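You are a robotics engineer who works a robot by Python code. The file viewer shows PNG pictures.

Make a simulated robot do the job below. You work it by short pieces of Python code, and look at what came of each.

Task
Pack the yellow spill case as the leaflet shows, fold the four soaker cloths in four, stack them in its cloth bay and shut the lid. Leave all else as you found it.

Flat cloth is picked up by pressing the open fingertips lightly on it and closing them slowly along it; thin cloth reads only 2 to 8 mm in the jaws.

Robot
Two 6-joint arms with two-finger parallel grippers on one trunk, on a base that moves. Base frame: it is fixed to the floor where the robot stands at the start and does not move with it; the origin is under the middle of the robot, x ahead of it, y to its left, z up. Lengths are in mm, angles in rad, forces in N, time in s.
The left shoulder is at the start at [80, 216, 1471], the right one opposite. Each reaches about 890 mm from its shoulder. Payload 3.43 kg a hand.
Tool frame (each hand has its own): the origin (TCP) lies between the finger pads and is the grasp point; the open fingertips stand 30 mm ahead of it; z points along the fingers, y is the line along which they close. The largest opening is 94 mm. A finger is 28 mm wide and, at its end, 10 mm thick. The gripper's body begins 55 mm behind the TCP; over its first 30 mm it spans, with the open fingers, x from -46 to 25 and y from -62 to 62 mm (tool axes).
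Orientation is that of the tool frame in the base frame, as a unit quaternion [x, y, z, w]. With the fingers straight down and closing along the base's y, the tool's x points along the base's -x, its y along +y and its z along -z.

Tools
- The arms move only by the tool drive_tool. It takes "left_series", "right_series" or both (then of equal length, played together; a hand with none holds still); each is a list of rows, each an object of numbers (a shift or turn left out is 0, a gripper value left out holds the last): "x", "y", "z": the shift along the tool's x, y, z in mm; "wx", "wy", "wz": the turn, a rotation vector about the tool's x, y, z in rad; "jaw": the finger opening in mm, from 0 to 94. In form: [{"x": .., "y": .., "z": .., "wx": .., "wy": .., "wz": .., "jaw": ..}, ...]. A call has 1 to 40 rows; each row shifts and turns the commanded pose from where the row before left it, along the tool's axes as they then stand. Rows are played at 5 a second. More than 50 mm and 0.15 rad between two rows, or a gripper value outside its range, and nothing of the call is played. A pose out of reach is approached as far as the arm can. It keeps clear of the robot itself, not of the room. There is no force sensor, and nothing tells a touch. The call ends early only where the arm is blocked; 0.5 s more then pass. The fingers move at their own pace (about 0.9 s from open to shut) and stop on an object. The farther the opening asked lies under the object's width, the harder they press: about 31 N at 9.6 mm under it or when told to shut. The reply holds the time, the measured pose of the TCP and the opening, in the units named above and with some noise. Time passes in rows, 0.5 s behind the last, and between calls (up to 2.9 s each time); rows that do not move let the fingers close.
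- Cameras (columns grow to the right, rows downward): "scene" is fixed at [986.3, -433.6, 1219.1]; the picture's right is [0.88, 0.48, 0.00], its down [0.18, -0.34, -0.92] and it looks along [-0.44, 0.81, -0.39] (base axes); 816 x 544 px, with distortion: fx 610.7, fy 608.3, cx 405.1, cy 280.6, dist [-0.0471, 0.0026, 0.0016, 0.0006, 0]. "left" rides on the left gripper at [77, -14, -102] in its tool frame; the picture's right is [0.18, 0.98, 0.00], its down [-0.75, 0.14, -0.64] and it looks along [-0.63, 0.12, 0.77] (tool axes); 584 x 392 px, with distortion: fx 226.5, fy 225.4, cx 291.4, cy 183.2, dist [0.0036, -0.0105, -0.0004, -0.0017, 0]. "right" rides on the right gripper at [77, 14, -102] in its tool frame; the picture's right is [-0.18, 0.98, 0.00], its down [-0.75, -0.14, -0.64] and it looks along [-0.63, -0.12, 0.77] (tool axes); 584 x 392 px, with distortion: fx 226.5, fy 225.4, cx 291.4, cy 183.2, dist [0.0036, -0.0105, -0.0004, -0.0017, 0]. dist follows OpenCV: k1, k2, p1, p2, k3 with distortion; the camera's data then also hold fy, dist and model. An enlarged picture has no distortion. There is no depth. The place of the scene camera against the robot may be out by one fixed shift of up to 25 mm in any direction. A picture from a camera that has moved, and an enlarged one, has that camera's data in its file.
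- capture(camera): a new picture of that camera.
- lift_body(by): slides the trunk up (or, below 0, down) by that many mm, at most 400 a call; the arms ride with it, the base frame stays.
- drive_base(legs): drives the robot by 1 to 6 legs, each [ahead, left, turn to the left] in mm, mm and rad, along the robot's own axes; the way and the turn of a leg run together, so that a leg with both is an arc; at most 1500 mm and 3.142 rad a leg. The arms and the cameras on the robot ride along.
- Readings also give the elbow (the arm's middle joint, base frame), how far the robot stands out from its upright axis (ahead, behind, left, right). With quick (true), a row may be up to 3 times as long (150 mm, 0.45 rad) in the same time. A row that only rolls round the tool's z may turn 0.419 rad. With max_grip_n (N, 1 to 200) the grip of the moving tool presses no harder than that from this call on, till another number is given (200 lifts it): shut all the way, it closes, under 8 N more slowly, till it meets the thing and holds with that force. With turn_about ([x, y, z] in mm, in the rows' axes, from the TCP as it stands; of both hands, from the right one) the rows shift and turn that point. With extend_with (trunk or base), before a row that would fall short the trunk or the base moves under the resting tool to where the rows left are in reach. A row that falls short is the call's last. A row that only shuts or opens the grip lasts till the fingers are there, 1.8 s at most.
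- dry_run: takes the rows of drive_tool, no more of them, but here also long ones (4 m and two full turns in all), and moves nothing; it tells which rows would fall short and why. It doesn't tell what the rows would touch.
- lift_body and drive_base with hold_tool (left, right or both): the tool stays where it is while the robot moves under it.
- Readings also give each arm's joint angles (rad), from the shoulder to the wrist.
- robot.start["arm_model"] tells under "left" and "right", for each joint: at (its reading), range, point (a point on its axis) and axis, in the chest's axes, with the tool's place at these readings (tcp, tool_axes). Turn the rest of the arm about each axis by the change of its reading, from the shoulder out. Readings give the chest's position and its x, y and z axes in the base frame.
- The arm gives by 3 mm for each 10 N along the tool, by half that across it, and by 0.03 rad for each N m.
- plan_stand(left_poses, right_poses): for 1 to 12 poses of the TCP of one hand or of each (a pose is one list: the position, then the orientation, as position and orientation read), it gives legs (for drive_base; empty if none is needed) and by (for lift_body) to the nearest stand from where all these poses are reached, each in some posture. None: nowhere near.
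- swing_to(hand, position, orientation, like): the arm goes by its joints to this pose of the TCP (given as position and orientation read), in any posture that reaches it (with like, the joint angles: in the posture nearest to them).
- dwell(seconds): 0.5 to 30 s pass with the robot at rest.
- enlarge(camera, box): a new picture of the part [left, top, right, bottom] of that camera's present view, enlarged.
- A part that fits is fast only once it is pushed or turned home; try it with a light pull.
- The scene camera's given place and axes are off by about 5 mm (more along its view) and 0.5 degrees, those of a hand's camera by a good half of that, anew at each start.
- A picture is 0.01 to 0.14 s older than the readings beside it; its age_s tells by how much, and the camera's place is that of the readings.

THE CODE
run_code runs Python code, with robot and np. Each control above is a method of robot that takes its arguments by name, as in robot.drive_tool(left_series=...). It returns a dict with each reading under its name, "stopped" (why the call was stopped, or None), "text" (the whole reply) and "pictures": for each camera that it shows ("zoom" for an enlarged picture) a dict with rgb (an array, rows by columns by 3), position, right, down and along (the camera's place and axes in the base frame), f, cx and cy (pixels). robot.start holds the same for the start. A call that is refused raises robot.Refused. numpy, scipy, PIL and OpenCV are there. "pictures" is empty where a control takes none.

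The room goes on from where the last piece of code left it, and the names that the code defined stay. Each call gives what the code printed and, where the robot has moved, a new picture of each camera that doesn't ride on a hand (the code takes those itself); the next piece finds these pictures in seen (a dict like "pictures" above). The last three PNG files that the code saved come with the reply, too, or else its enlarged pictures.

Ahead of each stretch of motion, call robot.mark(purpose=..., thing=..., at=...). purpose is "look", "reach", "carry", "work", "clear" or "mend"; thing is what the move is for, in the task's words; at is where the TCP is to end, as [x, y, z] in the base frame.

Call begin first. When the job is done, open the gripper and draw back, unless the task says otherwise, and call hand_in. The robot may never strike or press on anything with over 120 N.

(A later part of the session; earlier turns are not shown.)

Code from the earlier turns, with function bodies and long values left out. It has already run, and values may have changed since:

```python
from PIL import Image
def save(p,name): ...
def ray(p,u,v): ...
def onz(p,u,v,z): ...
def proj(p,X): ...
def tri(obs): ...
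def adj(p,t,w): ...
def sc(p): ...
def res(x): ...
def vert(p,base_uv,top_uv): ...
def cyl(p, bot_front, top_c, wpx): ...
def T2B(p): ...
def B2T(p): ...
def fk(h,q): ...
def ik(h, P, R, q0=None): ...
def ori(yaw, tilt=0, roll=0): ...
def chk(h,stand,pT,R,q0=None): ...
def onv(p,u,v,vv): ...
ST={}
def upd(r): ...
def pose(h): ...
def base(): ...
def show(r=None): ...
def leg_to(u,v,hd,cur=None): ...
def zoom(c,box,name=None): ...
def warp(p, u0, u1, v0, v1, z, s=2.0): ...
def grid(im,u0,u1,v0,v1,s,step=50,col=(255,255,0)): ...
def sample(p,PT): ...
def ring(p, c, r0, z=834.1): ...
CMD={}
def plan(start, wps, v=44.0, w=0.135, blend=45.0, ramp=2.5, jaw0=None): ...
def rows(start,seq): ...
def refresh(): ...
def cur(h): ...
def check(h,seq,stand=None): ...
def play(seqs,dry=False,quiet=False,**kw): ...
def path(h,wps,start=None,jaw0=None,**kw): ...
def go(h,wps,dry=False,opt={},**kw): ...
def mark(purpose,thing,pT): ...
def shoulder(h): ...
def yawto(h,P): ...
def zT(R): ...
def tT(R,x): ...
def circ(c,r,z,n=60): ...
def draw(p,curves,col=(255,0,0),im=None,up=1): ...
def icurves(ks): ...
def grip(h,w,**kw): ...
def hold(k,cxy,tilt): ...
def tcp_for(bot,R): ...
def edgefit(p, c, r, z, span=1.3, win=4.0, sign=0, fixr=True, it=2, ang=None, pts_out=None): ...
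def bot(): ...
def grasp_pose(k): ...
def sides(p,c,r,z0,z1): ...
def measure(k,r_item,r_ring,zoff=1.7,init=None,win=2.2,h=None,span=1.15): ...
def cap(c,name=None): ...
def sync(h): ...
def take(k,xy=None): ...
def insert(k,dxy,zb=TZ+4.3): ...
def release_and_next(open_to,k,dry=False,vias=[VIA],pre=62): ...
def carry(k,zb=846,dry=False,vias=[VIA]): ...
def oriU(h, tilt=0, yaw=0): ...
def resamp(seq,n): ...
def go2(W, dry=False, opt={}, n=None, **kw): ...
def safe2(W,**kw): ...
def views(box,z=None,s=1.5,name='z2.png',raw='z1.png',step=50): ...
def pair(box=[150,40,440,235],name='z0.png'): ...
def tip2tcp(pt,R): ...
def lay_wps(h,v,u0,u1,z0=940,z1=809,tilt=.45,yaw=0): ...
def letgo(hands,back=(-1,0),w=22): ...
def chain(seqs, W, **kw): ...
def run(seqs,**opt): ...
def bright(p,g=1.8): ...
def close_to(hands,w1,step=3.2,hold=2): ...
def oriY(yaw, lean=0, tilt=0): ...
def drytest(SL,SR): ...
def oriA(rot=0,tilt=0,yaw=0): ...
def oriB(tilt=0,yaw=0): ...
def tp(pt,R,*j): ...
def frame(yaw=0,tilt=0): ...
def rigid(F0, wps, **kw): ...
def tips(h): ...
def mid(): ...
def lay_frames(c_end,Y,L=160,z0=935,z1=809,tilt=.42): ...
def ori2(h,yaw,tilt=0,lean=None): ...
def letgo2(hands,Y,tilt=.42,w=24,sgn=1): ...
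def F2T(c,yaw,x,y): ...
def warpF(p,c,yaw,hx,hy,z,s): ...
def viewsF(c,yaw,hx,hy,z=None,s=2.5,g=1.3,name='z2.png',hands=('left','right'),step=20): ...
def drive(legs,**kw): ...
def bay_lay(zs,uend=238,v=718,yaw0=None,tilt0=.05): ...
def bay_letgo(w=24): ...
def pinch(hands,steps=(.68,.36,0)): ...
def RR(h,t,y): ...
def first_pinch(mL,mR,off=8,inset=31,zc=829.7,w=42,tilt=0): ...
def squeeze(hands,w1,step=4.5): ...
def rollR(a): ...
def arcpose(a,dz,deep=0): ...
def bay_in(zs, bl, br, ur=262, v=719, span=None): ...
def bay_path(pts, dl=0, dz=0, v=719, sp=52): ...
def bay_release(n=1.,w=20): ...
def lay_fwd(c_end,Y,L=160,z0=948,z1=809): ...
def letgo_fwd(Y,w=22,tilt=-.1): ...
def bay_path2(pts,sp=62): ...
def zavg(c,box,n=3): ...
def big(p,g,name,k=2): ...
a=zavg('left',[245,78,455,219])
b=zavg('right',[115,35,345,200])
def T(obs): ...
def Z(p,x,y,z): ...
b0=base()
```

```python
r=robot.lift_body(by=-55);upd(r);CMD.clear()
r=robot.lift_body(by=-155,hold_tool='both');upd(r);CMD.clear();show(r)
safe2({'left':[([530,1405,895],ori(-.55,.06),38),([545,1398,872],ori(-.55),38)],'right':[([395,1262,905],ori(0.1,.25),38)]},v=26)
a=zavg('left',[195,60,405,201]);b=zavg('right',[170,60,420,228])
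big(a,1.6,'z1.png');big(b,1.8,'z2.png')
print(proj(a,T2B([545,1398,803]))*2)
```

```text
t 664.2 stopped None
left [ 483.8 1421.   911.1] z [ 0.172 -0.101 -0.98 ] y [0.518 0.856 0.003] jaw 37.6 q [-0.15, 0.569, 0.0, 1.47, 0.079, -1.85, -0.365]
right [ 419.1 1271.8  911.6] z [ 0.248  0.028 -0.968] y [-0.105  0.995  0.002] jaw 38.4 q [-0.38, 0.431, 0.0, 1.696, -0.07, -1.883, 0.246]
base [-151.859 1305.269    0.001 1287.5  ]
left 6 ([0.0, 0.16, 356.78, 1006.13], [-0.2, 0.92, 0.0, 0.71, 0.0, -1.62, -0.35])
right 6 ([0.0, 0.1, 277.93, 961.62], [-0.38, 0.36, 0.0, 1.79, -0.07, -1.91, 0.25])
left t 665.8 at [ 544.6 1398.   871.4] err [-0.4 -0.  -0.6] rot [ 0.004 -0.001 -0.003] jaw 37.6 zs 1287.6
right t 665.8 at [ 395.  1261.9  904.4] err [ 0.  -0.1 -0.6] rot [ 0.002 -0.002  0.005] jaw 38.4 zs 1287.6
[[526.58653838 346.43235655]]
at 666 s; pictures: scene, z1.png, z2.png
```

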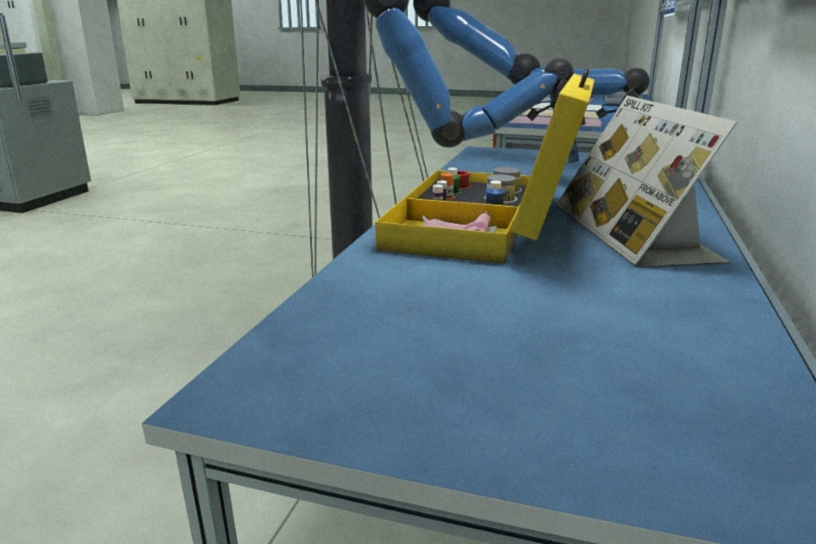

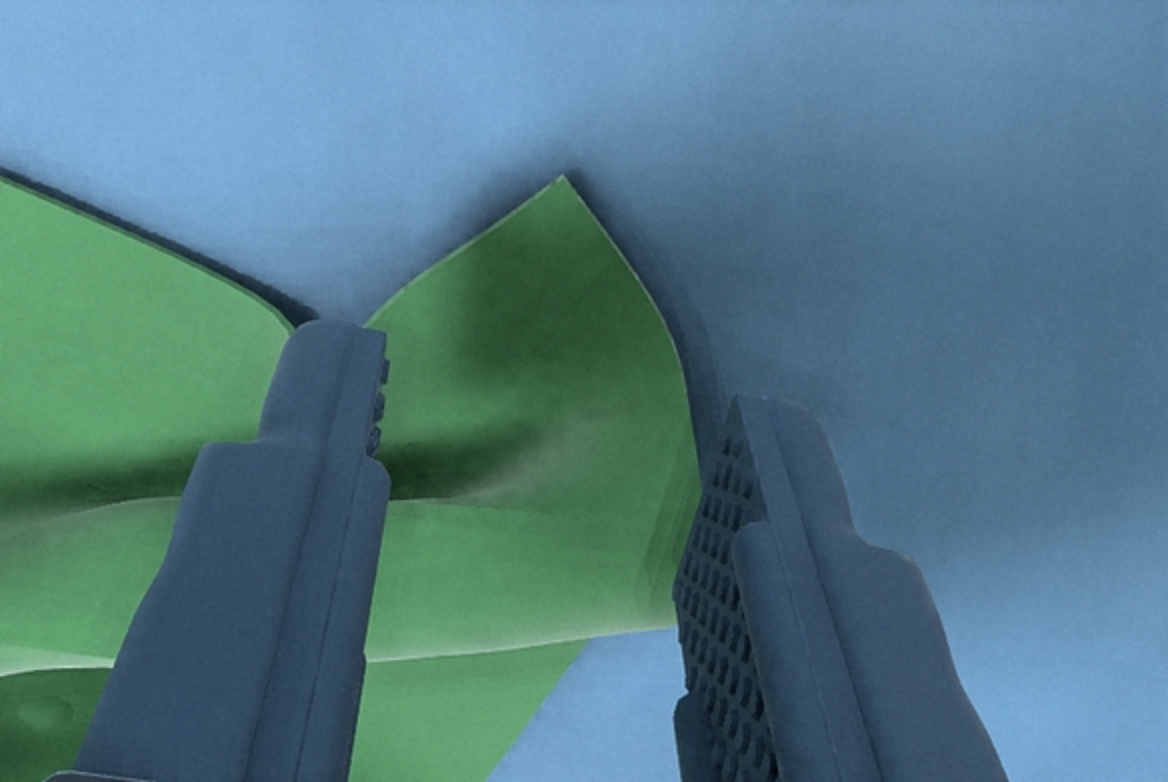

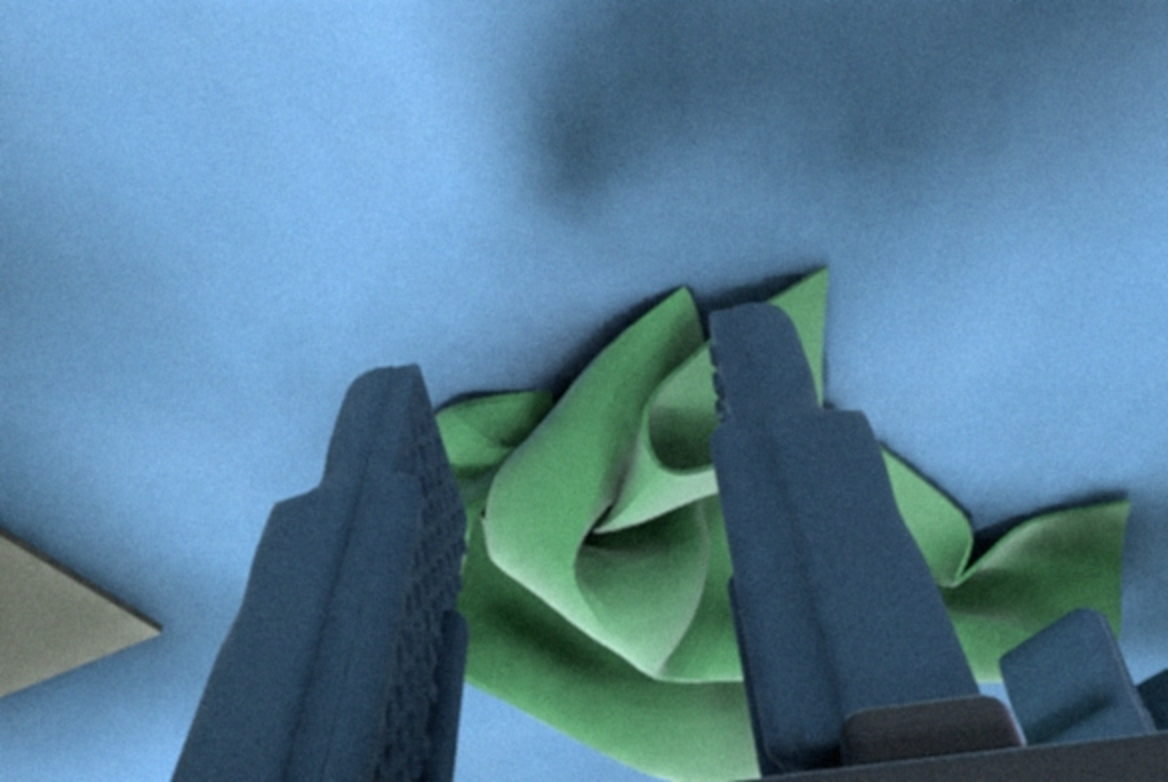

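```python
print('tip',T([(a,565,177),(b,1128,500)]))
print('shared edge',[Z(a,x,y,803) for x,y in((490,228),(420,275),(368,322))],[Z(b,x,y,803) for x,y in((1040,512),(990,550),(960,585))])
print('other edge',[Z(a,x,y,z) for x,y,z in((620,248,803),(670,335,803),(670,335,810),(695,440,815))])
for z_ in(803,810,818): print('loop',z_,[Z(a,x,y,z_) for x,y in((240,283),(275,310),(292,330))],[Z(b,x,y,z_) for x,y in((935,485),(968,515),(972,545))])
```

```text
tip (array([ 523.5, 1411.3,  808.2]), [0.7, 0.7])
shared edge [array([ 527.3, 1399.5,  803. ]), array([ 529.9, 1388. ,  803. ]), array([ 533.5, 1378.3,  803. ])] [array([ 533.2, 1391.6,  803. ]), array([ 549.7, 1381.9,  803. ]), array([ 567.1, 1377.1,  803. ])]
other edge [array([ 536.2, 1415.1,  803. ]), array([ 550.8, 1417.8,  803. ]), array([ 547.5, 1418.2,  810. ]), array([ 561.5, 1417.2,  815. ])]
loop 803 [array([ 521.9, 1364.1,  803. ]), array([ 527.1, 1366.8,  803. ]), array([ 530.7, 1367.6,  803. ])] [array([ 517.3, 1358.8,  803. ]), array([ 531.8, 1371.2,  803. ]), array([ 546.5, 1375.8,  803. ])]
loop 810 [array([ 519.8, 1366.7,  810. ]), array([ 524.9, 1369.3,  810. ]), array([ 528.2, 1370.1,  810. ])] [array([ 508.6, 1355.2,  810. ]), array([ 522.6, 1367.1,  810. ]), array([ 536.7, 1371.5,  810. ])]
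loop 818 [array([ 517.5, 1369.7,  818. ]), array([ 522.2, 1372.1,  818. ]), array([ 525.4, 1372.8,  818. ])] [array([ 498.8, 1351.1,  818. ]), array([ 512.1, 1362.4,  818. ]), array([ 525.5, 1366.6,  818. ])]
at 666 s; pictures: none, as the robot has not moved
```

```python
R=ori(-1.0)
mark('reach','green soaker cloth',[550,1404,830])
safe2({'left':[([550,1404,858],R,37),([550,1404,829.7],R,37)]},v=14)
pinch(['left'])
a=zavg('left',[195,60,405,201],1);b=zavg('right',[270,100,470,234],1)
Image.fromarray(np.hstack([bright(a,1.6),bright(b,1.8)])).save('z1.png')
```

```text
left 8 ([0.0, 0.34, 414.39, 1097.48], [-0.19, 1.02, 0.0, 0.38, 0.0, -1.39, -0.81])
left t 668.0 at [ 549.7 1404.2  831.7] err [-0.3  0.2  2. ] rot [-0.006  0.002  0.   ] jaw 36.8 zs 1285.5
left t 670.3 at [ 549.8 1404.2  831.8] err [-0.2  0.2  2.1] rot [-0.002 -0.003  0.004] jaw 3.6 zs 1285.5
at 670 s; pictures: scene, z1.png
```

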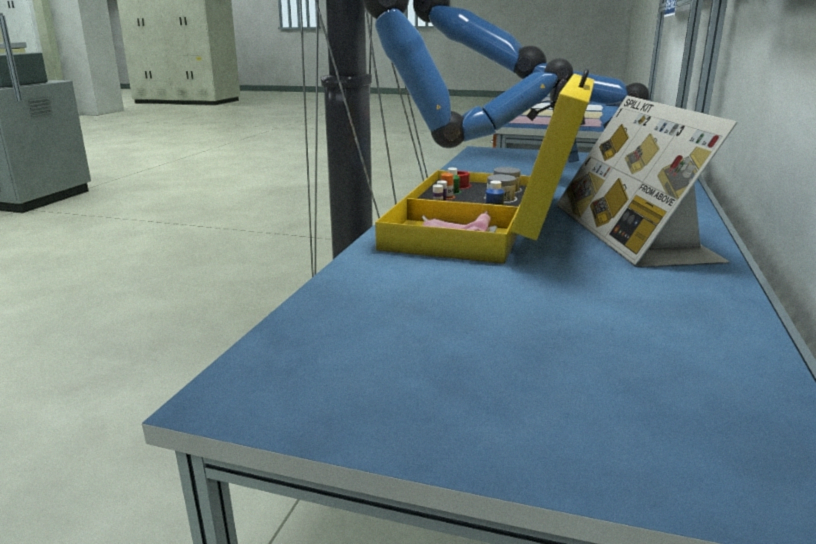

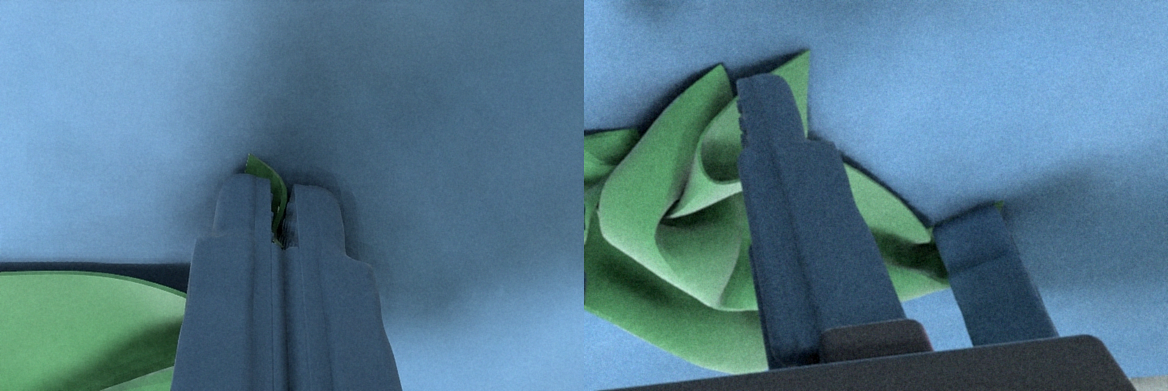

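```python
mark('work','green soaker cloth',[455,1540,915])
safe2({'left':[([540,1425,880],ori(-1.05,.05),0),([455,1540,915],ori(-1.2,.2),0)],'right':[([385,1290,905],ori(0.1,.25),38)]},v=24)
a=zavg('left',[100,40,480,295],1);b=zavg('right',[150,40,500,275],2)
big(b,1.7,'z1.png');big(a,1.5,'z0.png',1)
p=cap('right');Image.fromarray(grid(warp(p,350,700,1200,1580,805,2),350,700,1200,1580,2,50)).save('z2.png')
```

```text
left 11 ([1.19, 0.0, 382.83, 995.47], [0.11, 0.55, 0.0, 1.52, 0.21, -2.01, -1.21])
right 11 ([0.0, 0.1, 270.64, 960.3], [-0.45, 0.37, 0.0, 1.78, -0.09, -1.91, 0.31])
left t 673.0 at [ 455.  1540.2  913.2] err [-0.   0.2 -1.8] rot [-0.002  0.001  0.004] jaw 3.2 zs 1285.5
right t 673.0 at [ 385.2 1290.4  904. ] err [ 0.2  0.4 -1. ] rot [ 0.002 -0.002  0.005] jaw 38.4 zs 1285.5
at 673 s; pictures: scene, z1.png, z0.png, z2.png
```

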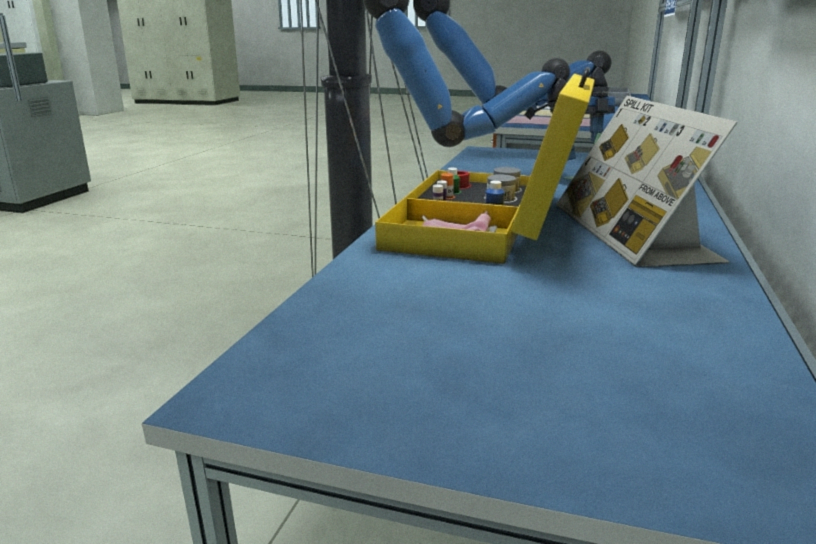

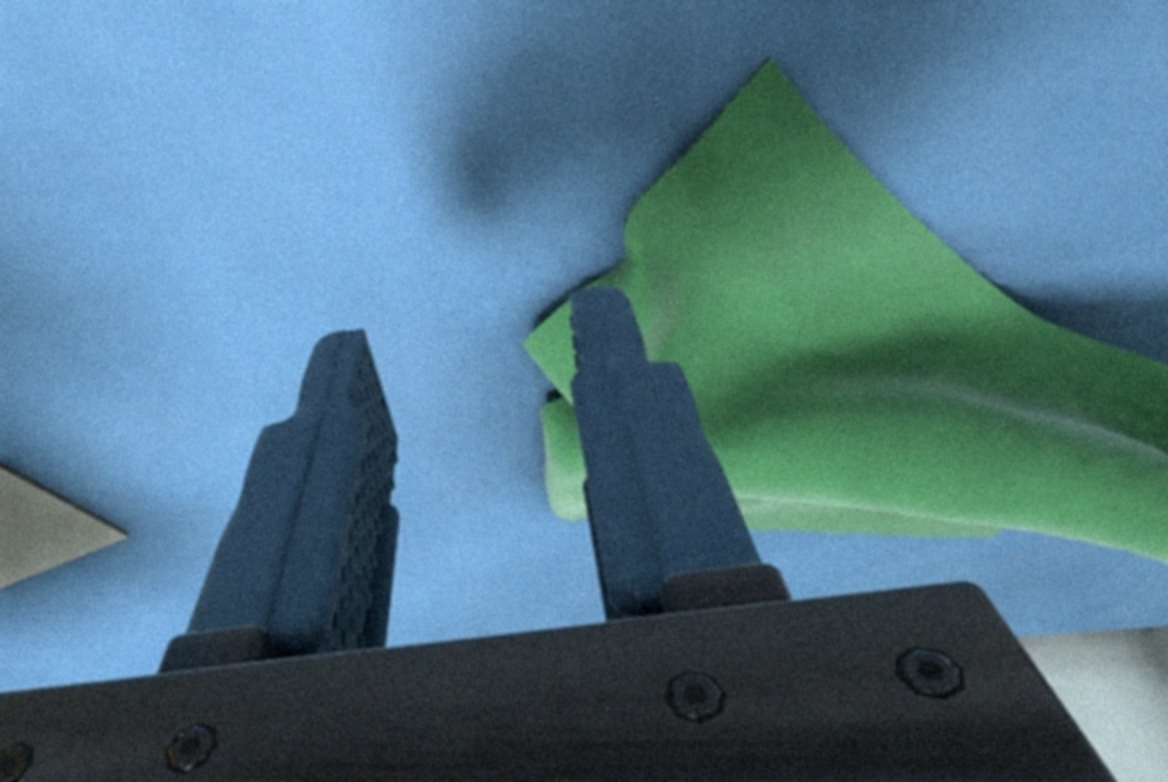

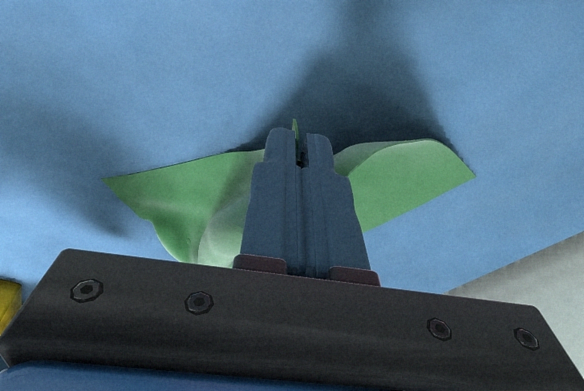

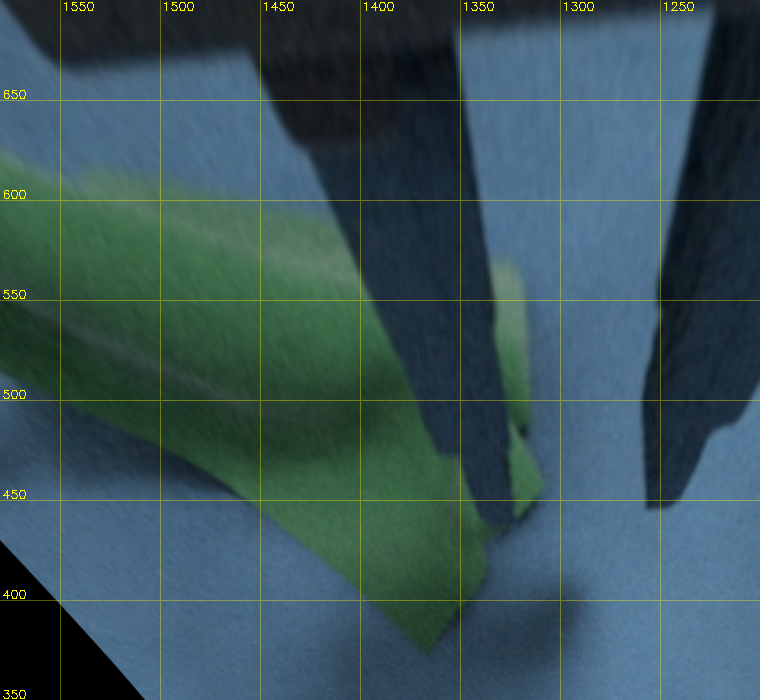

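```python
tipA=Z(b,771,58,802.5);e1=Z(b,900,200,802.5)-tipA;e2=Z(b,650,190,803)-tipA
bis=e1[:2]/np.linalg.norm(e1[:2])+e2[:2]/np.linalg.norm(e2[:2]);bis/=np.linalg.norm(bis);yA=np.arctan2(bis[1],bis[0]);cA_=tipA[:2]+28*bis
print(tipA,yA,cA_)
mark('reach','green soaker cloth',np.r_[cA_,830])
safe2({'right':[(np.r_[cA_+[-4,-8],868],ori(yA,.08),39),(np.r_[cA_,845],ori(yA),39),(np.r_[cA_,829.7],ori(yA),39)]},v=20,blend=20)
pinch(['right'])
b=zavg('right',[195,60,405,201],1);a=zavg('left',[150,80,400,248],1)
Image.fromarray(np.hstack([bright(a,1.6),bright(b,1.8)])).save('z1.png')
```

```text
[ 374.6 1368.7  802.5] 0.08868957524699085 [ 402.48995039 1371.18005384]
right 9 ([0.0, 0.1, 270.76, 962.0], [-0.54, 0.59, 0.0, 1.18, 0.0, -1.78, 0.45])
right t 675.3 at [ 402.7 1371.6  831.5] err [0.2 0.4 1.8] rot [-0.    -0.006 -0.001] jaw 38.4 zs 1285.6
right t 677.5 at [ 402.1 1372.1  831.5] err [-0.3  0.9  1.8] rot [-0.    -0.006 -0.001] jaw 2.8 zs 1285.5
at 678 s; pictures: scene, z1.png
```

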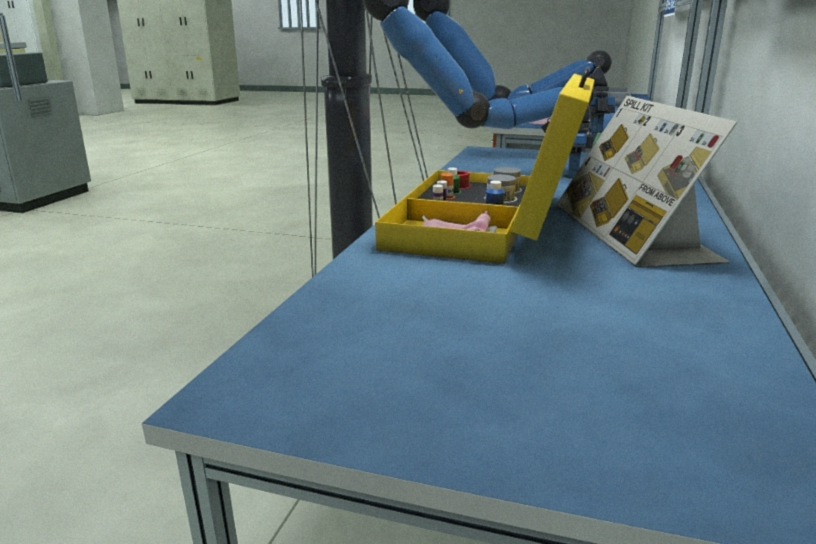

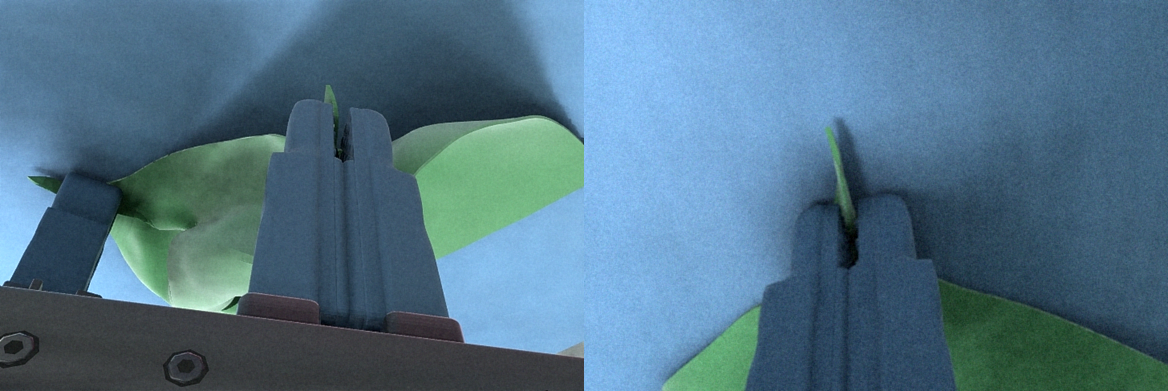

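```python
mark('work','green soaker cloth',[432,1570,1105])
r=robot.lift_body(by=210);upd(r);CMD.clear();show(r)
def G(u,z,t,v=1452,sp=119): return {'left':tp(np.array([u,v+sp,z]),oriY(-1.24,0,t),0),'right':tp(np.array([u,v-sp,z]),oriY(.78,0,t),0)}
g=G(445,1078,.3)
safe2({h:[g[h]] for h in g},v=24)
drive([leg_to(-222,1450,0.0)],hold_tool='both')
ps=[cap('left'),cap('right')];Image.fromarray(np.hstack([bright(p,1.3) for p in ps])).save('z1.png')
z2=zoom('scene',[540,30,720,170]);Image.fromarray(bright(z2,1.3)).save('z0.png')
```

```text
t 680.6 stopped None
left [ 455.5 1540.1 1122.6] z [ 0.071 -0.189 -0.979] y [ 0.93   0.366 -0.004] jaw 3.2 q [0.112, 0.545, 0.0, 1.525, 0.216, -2.011, -1.21]
right [ 402.2 1371.6 1038.1] z [ 0.002 -0.002 -1.   ] y [-0.088  0.996 -0.002] jaw 2.8 q [-0.538, 0.592, 0.0, 1.187, -0.003, -1.777, 0.45]
base [-151.428 1305.387    0.001 1494.8  ]
left 8 ([0.0, 0.0, 333.91, 1167.87], [0.11, 0.35, 0.0, 1.77, 0.03, -1.82, -1.34])
right 8 ([0.0, 0.22, 286.97, 1195.69], [-0.5, 0.5, 0.0, 1.52, -0.14, -1.76, -0.33])
left t 683.1 at [ 436.  1570.4 1107.5] err [-0.1 -0.6  0.8] rot [ 0.005 -0.006 -0.001] jaw 3.2 zs 1494.9
right t 683.1 at [ 437.1 1332.9 1107.3] err [ 1.  -0.1  0.6] rot [0.004 0.006 0.002] jaw 2.8 zs 1494.9
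t 686.9 stopped None
left [ 436.  1568.6 1107.9] z [ 0.298  0.004 -0.954] y [0.904 0.321 0.284] jaw 3.2 q [-0.183, 0.55, 0.0, 1.449, -0.059, -1.7, -1.077]
right [ 436.8 1330.3 1108.1] z [ 0.29   0.005 -0.957] y [-0.675  0.71  -0.201] jaw 2.8 q [-0.185, 0.56, 0.0, 1.435, -0.049, -1.703, -0.609]
base [-222.282 1448.014   -0.    1494.9  ]
at 688 s; pictures: scene, z1.png, z0.png
```

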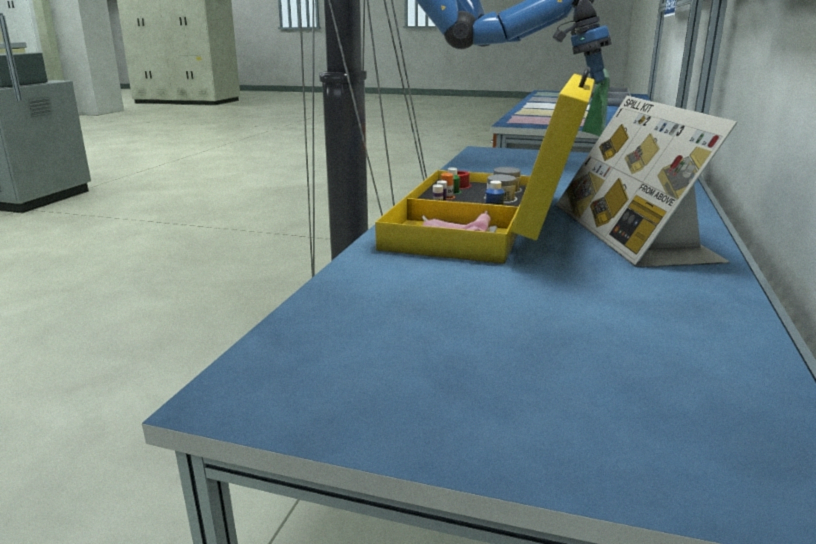

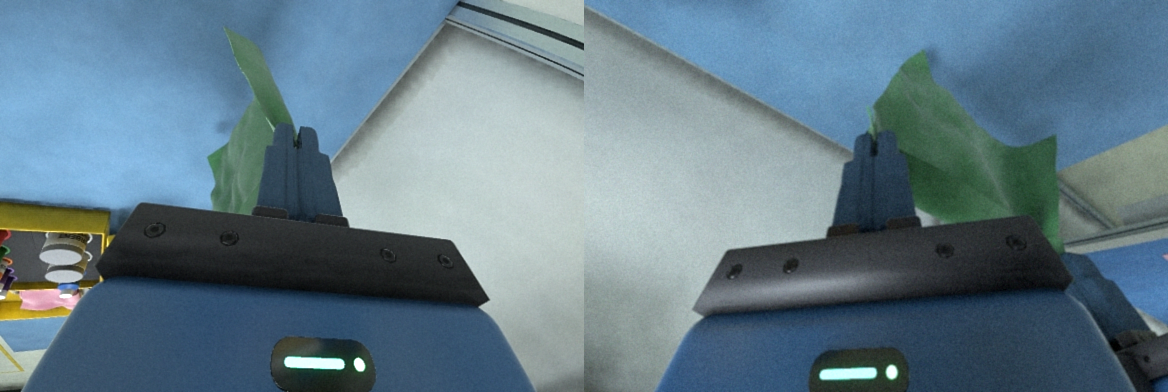

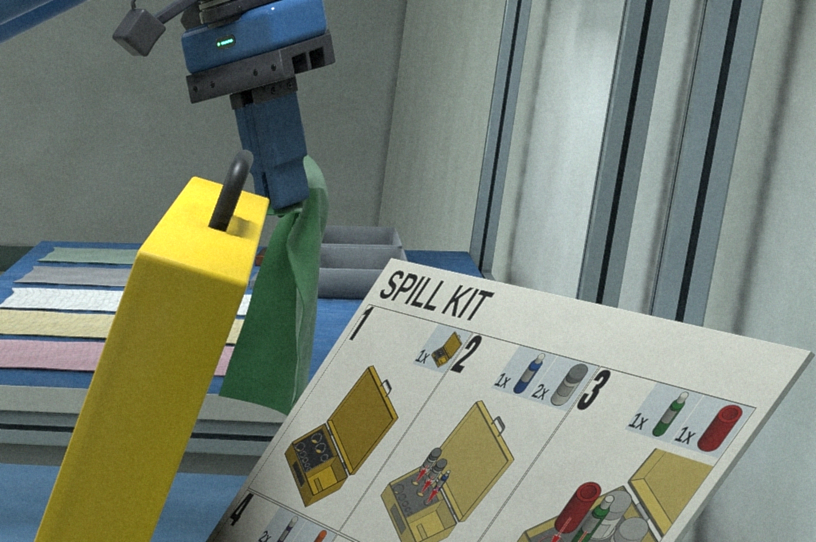

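```python
zs_=sc(z2)
print(B2T(tri([(ps[0],224,27),(ps[1],473,135),(zs_,218,395)])[0]).round(1),tri([(ps[0],224,27),(ps[1],473,135),(zs_,218,395)])[1])
X,e=tri([(ps[0],208,157),(ps[1],338,50)]);print(B2T(X).round(1),e)
a=zavg('left',[150,15,390,220],2);b=zavg('right',[270,35,520,260],2)
Image.fromarray(np.hstack([bright(a,1.7),bright(b,2.)])).save('z1.png')
```

```text
[ 410.  1581.3  908.6] [0.4, 0.9, 0.7]
[ 455.4 1370.   861.4] [1.4, 1.4]
at 688 s; pictures: z1.png
```

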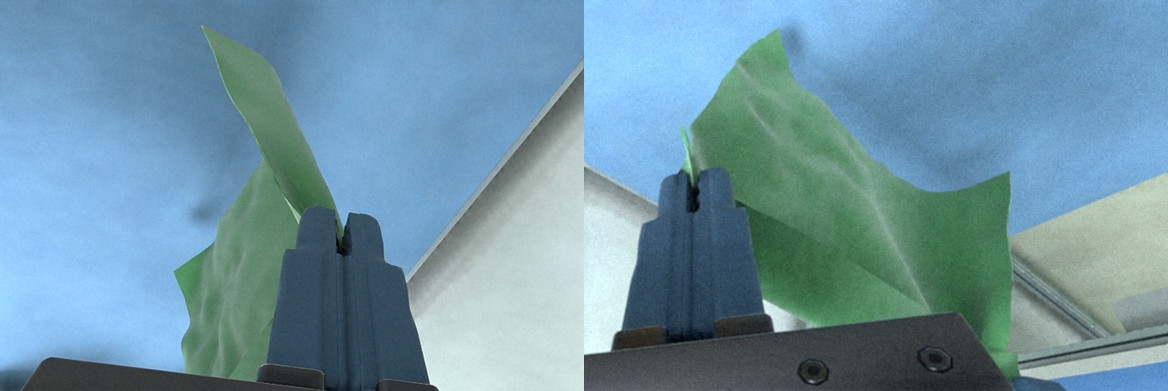

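```python
a=zavg('left',[205,15,365,175],3);b=zavg('right',[330,110,560,300],3)
big(a,1.9,'z1.png');big(b,2.3,'z2.png')
z2=zavg('scene',[570,55,640,145],2);Image.fromarray(bright(z2,1.8)).save('z0.png')
```

```text
at 688 s; pictures: z1.png, z2.png, z0.png
```

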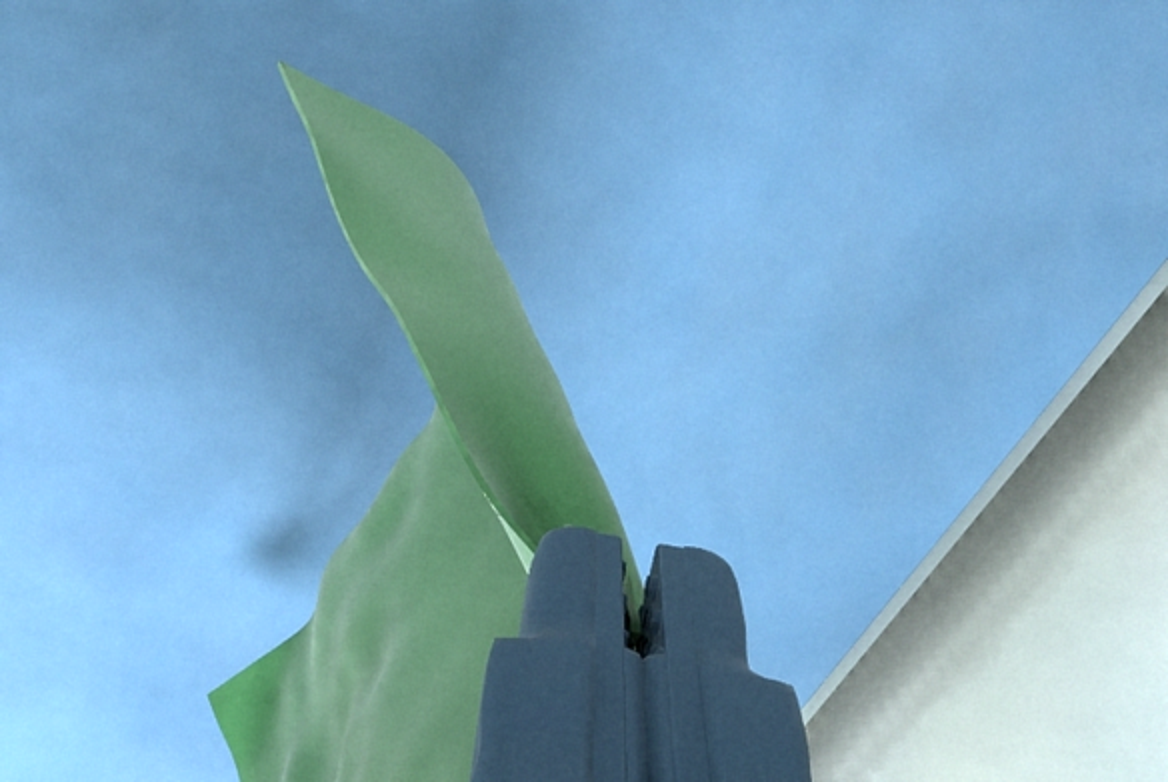

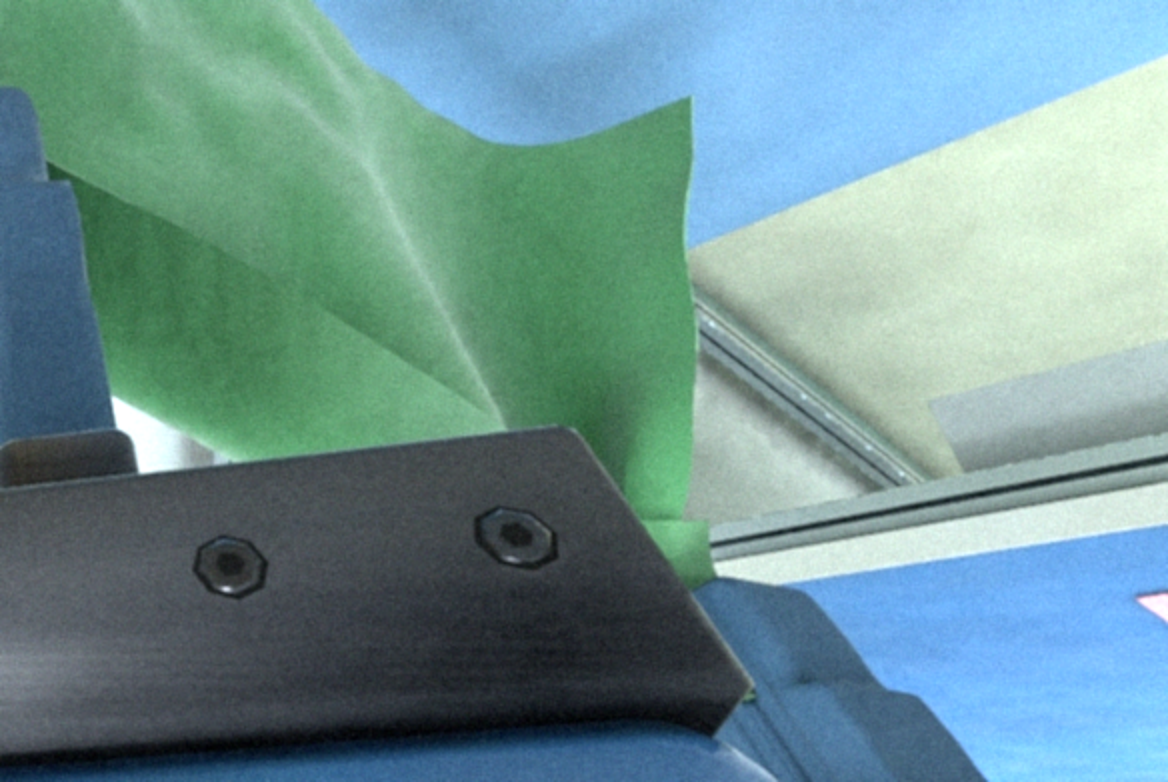

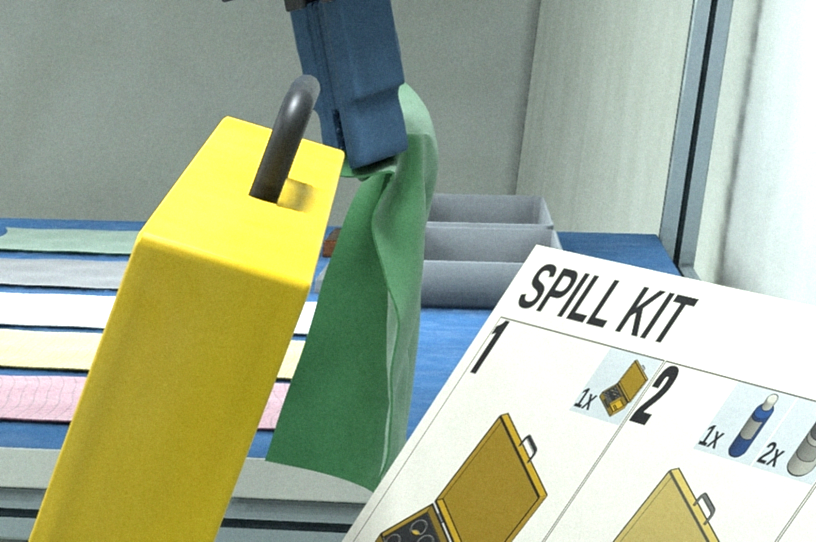

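```python
def onu(p,x,y,u):
    o,d=ray(p,x,y);oT=B2T(o);dT=B2T(o+d)-oT;return (oT+dT*(u-oT[0])/dT[0]).round(0)
def onv(p,x,y,v):
    o,d=ray(p,x,y);oT=B2T(o);dT=B2T(o+d)-oT;return (oT+dT*(v-oT[1])/dT[1]).round(0)
for x,y in((48,160),(300,295),(500,420),(640,520),(710,520),(712,578),(115,398),(230,460)):
    print((x,y),[onu(b,x/2,y/2,u) for u in(430,445,460)])
print('left tips',tips('left'),proj(b,T2B(tips('left')))*2)
for x,y in((688,510),(698,330),(690,100)): print('side',[onv(b,x/2,y/2,v) for v in(1540,1560,1580)])
for x,y in((530,560),(440,410),(335,215),(280,62)): print('sideL',[onu(a,x/2,y/2,u) for u in(410,420,430)])
print(B2T(np.array(b['position'])),B2T(np.array(a['position'])))
```

```text
(48, 160) [array([ 430., 1338., 1086.]), array([ 445., 1348., 1069.]), array([ 460., 1357., 1051.])]
(300, 295) [array([ 430., 1395., 1082.]), array([ 445., 1415., 1063.]), array([ 460., 1434., 1045.])]
(500, 420) [array([ 430., 1454., 1082.]), array([ 445., 1484., 1063.]), array([ 460., 1514., 1045.])]
(640, 520) [array([ 430., 1504., 1086.]), array([ 445., 1543., 1068.]), array([ 460., 1582., 1050.])]
(710, 520) [array([ 430., 1542., 1072.]), array([ 445., 1588., 1052.]), array([ 460., 1634., 1031.])]
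(712, 578) [array([ 430., 1532., 1090.]), array([ 445., 1576., 1073.]), array([ 460., 1620., 1055.])]
(115, 398) [array([ 430., 1354., 1121.]), array([ 445., 1367., 1110.]), array([ 460., 1379., 1099.])]
(230, 460) [array([ 430., 1377., 1122.]), array([ 445., 1393., 1111.]), array([ 460., 1409., 1099.])]
left tips [ 444.90035902 1568.7311414  1079.26535947] [[706.71473383 594.46136698]]
side [array([ 433., 1540., 1069.]), array([ 440., 1560., 1060.]), array([ 447., 1580., 1051.])]
side [array([ 418., 1540., 1022.]), array([ 423., 1560., 1009.]), array([ 429., 1580.,  996.])]
side [array([ 399., 1540.,  947.]), array([ 403., 1560.,  929.]), array([ 407., 1580.,  910.])]
sideL [array([ 410., 1596., 1115.]), array([ 420., 1586., 1096.]), array([ 430., 1576., 1076.])]
sideL [array([ 410., 1591., 1080.]), array([ 420., 1580., 1052.]), array([ 430., 1569., 1024.])]
sideL [array([ 410., 1583., 1000.]), array([ 420., 1569.,  951.]), array([ 430., 1556.,  903.])]
sideL [array([ 410., 1578.,  896.]), array([ 420., 1563.,  822.]), array([ 430., 1549.,  747.])]
[ 345.83276076 1285.16826197 1185.7       ] [ 369.99252465 1636.63757188 1192.7       ]
at 688 s; pictures: none, as the robot has not moved
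```

```python
mark('work','green soaker cloth',[125,1571,842])
gs=[G(442,1045,.3),G(395,1005,.3),G(250,885,.3),G(165,826,.32),G(135,815,.32)]
safe2({h:[g[h] for g in gs] for h in('left','right')},v=26,blend=25)
ps=views((40,440,1250,1650),z=803,s=1.4)
z2=zoom('scene',[455,120,595,200]);Image.fromarray(bright(z2,1.3)).save('z0.png')
```

```text
left 19 ([0.0, 0.32, 229.65, 1130.89], [-0.43, -0.32, 0.0, 1.69, -0.15, -1.08, -0.76])
right 19 ([0.0, 0.32, 230.03, 1130.85], [-0.46, -0.31, 0.0, 1.68, -0.16, -1.08, -0.27])
left t 692.3 at [ 126.7 1569.9  842.7] err [ 1.2 -1.1 -0.8] rot [ 0.002 -0.004 -0.   ] jaw 2.8 zs 1494.9
right t 692.3 at [ 126.3 1332.9  842.6] err [ 0.8 -0.1 -0.9] rot [ 0.002 -0.002  0.002] jaw 2.8 zs 1494.9
at 692 s; pictures: scene, z1.png, z2.png, z0.png
```

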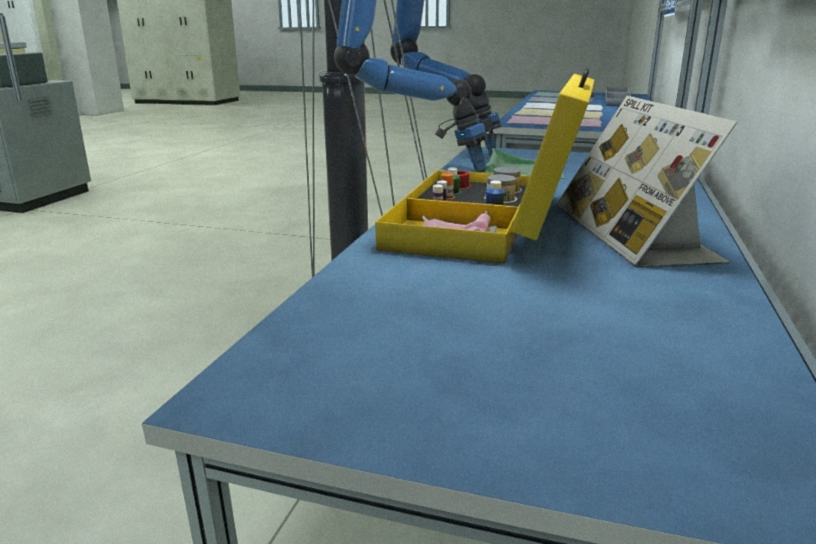

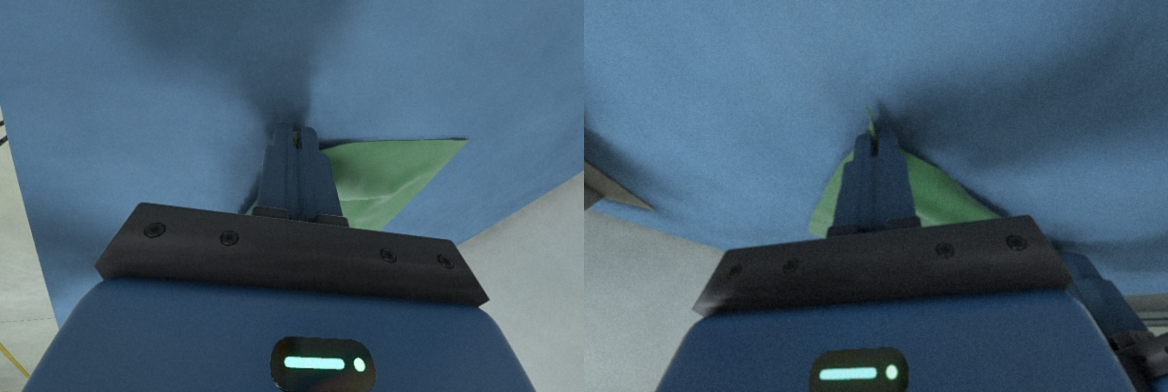

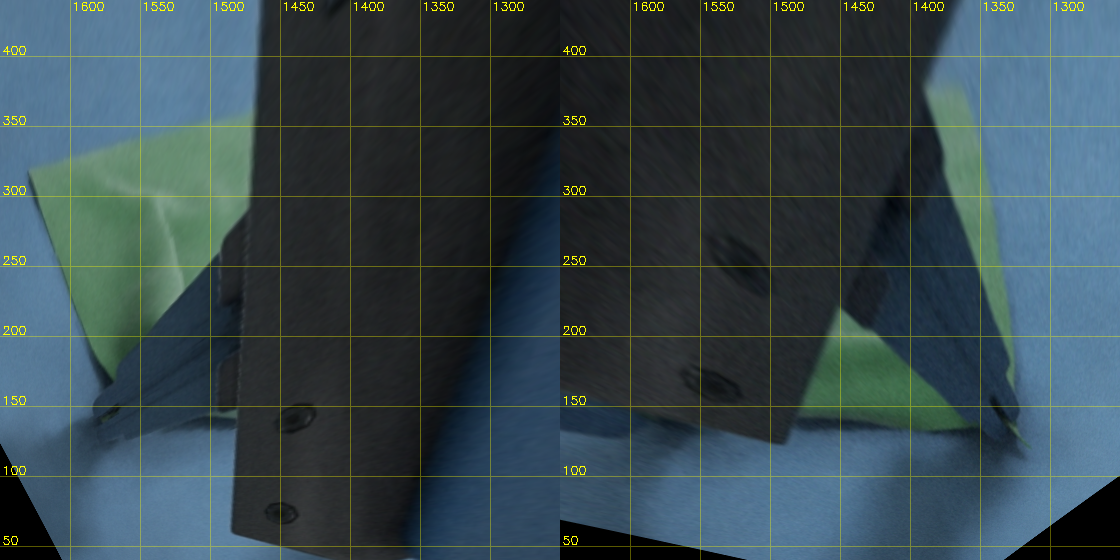

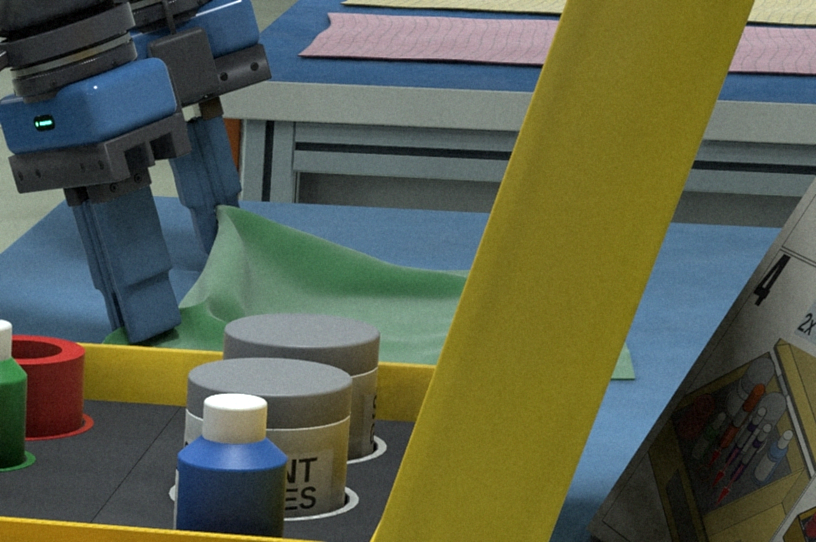

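```python
mark('clear','green soaker cloth',[190,1578,935])
s={}
for h,v,y,seq in(('left',1571,-1.24,((135,0,816,.32),(133,0,816,.32),(126,1,816,.32),(112,2,815,.32),(97,3,814,.32),(84,4,818,.3),(82,4,842,.25))),
                 ('right',1333,.78,((135,0,816,.32),(134,0,817,.32),(131,-2,818,.32),(124,-6,821,.32),(116,-10,826,.32),(110,-12,836,.3),(108,-12,852,.25)))):
    s[h]=[tp(np.array([u,v+e,zz]),oriY(y,0,t),28) for u,e,zz,t in seq]
W={'left':[([110,1577,915],oriY(-1.3,0,.1),36),([190,1578,935],ori2('left',.2,0,0),42)],
   'right':[([130,1330,920],oriY(1.2,0,.1),36),([236,1352,935],ori2('right',.2,0,0),42)]}
run(chain(s,W,v=32))
viewsF((213,1465),0.2,180,180,z=802,s=2.,g=1.5)
Image.fromarray(np.hstack([bright(cap(h),1.3) for h in('left','right')])).save('z1.png')
```

```text
left 14 ([0.0, 0.29, 229.47, 1130.89], [-0.25, -0.04, 0.0, 1.75, 0.0, -1.71, -1.12])
right 17 ([0.0, 0.32, 229.98, 1130.81], [-0.31, 0.11, 0.0, 1.58, 0.0, -1.69, -1.46])
left t 697.1 at [ 190.8 1577.2  934.3] err [ 0.8 -0.8 -0.7] rot [ 0.003  0.    -0.003] jaw 41.6 zs 1494.9
right t 697.1 at [ 236.4 1351.6  934.3] err [ 0.4 -0.4 -0.7] rot [ 0.001 -0.001 -0.001] jaw 41.6 zs 1494.9
at 697 s; pictures: scene, z2.png, z1.png
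```

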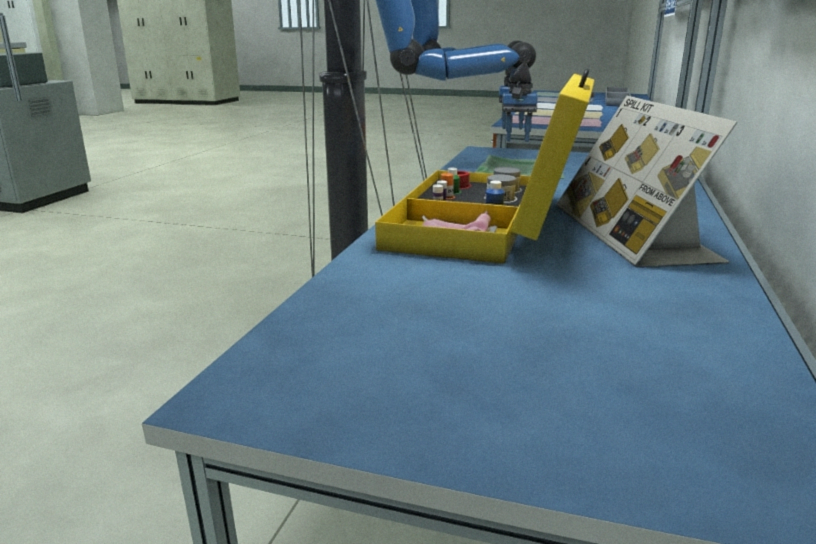

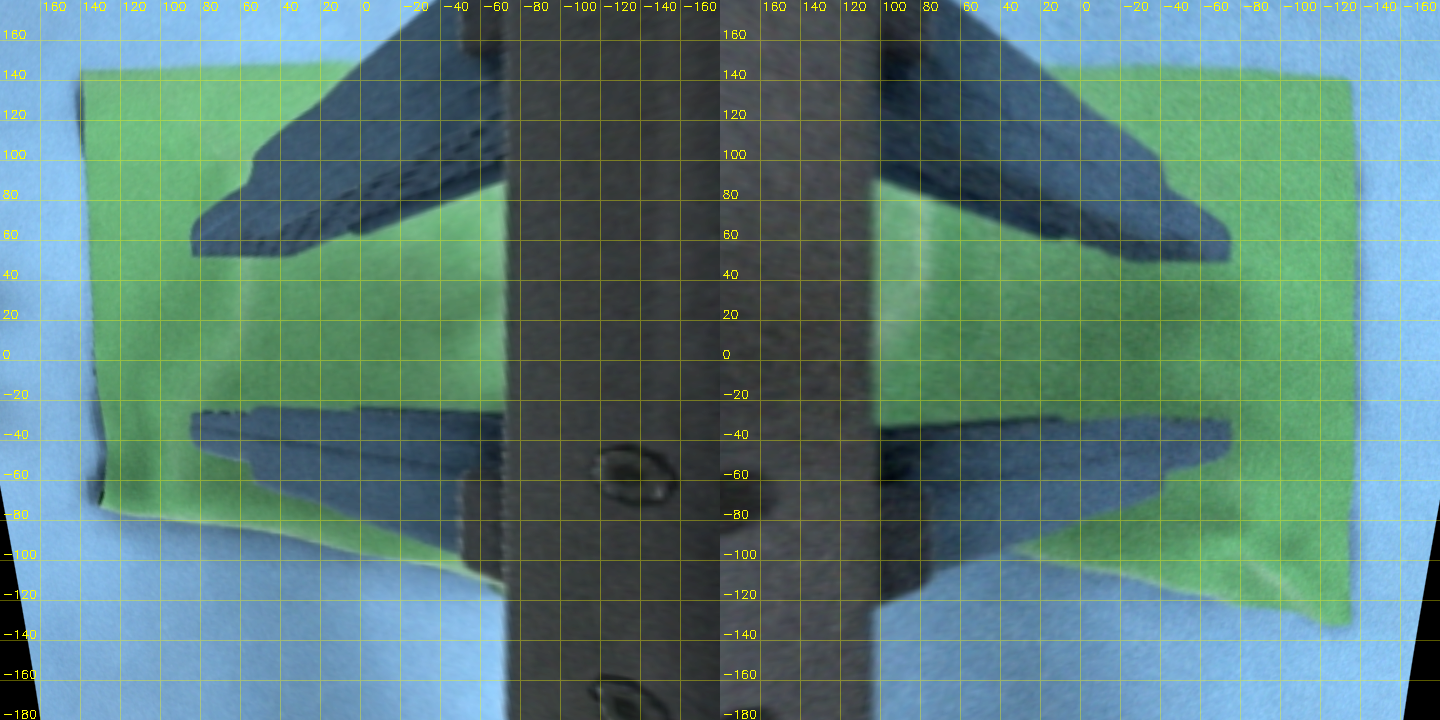

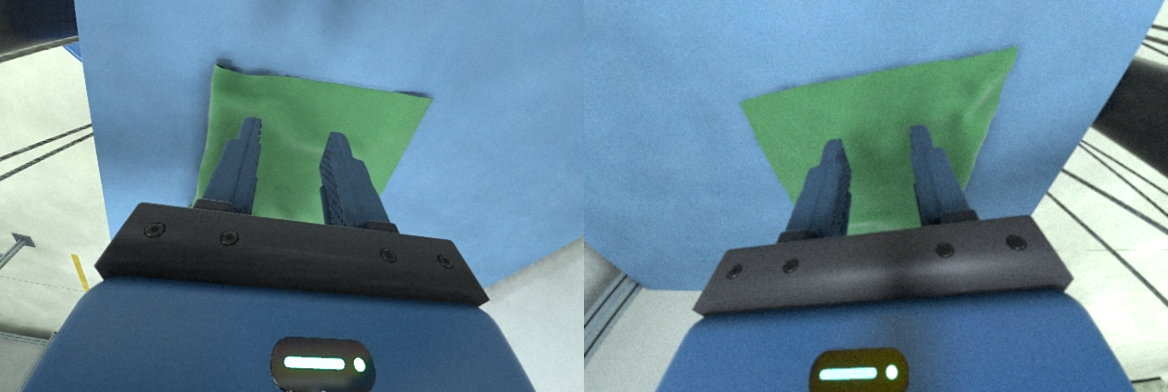

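```python
c=(213,1465);Y1=0.2-0.045
P={'left':F2T(c,.2,1.5,105)+[-.8,.8],'right':F2T(c,.2,-9,-111)+[-.4,.4]};print(P)
mark('reach','green soaker cloth',np.r_[P['left'],830])
W={h:[(np.r_[P[h],862],ori2(h,Y1,0,0),42),(np.r_[P[h],829.9],ori2(h,Y1,0,0),42)] for h in P}
safe2(W,v=26)
mark('work','green soaker cloth',np.r_[P['left'],830])
pinch(['left','right'])
P1=pair([170,40,430,214],'z1.png');Image.fromarray(np.hstack([bright(p,1.6) for p in P1])).save('z1.png')
```

```text
{'left': array([ 192.80982013, 1569.00499467]), 'right': array([ 225.83169652, 1354.82458588])}
left 7 ([0.0, 0.31, 233.33, 1131.57], [-0.27, 0.02, 0.0, 1.36, 0.0, -1.37, -1.14])
right 7 ([0.0, 0.33, 244.31, 1138.46], [-0.32, 0.14, 0.0, 1.21, 0.0, -1.35, -1.4])
left t 698.8 at [ 193.7 1567.8  832. ] err [ 0.9 -1.2  2.1] rot [ 0.006 -0.003  0.003] jaw 41.6 zs 1495.2
right t 698.8 at [ 226.4 1354.7  831.5] err [ 0.6 -0.1  1.6] rot [-0.002 -0.004 -0.004] jaw 41.6 zs 1495.2
left t 701.1 at [ 193.3 1568.3  831.9] err [ 0.5 -0.7  2. ] rot [ 0.003 -0.     0.003] jaw 2.4 zs 1494.9
right t 701.1 at [ 226.6 1354.1  831.4] err [ 0.8 -0.7  1.5] rot [-0.002 -0.01  -0.004] jaw 2.4 zs 1494.9
at 701 s; pictures: scene, z1.png
```

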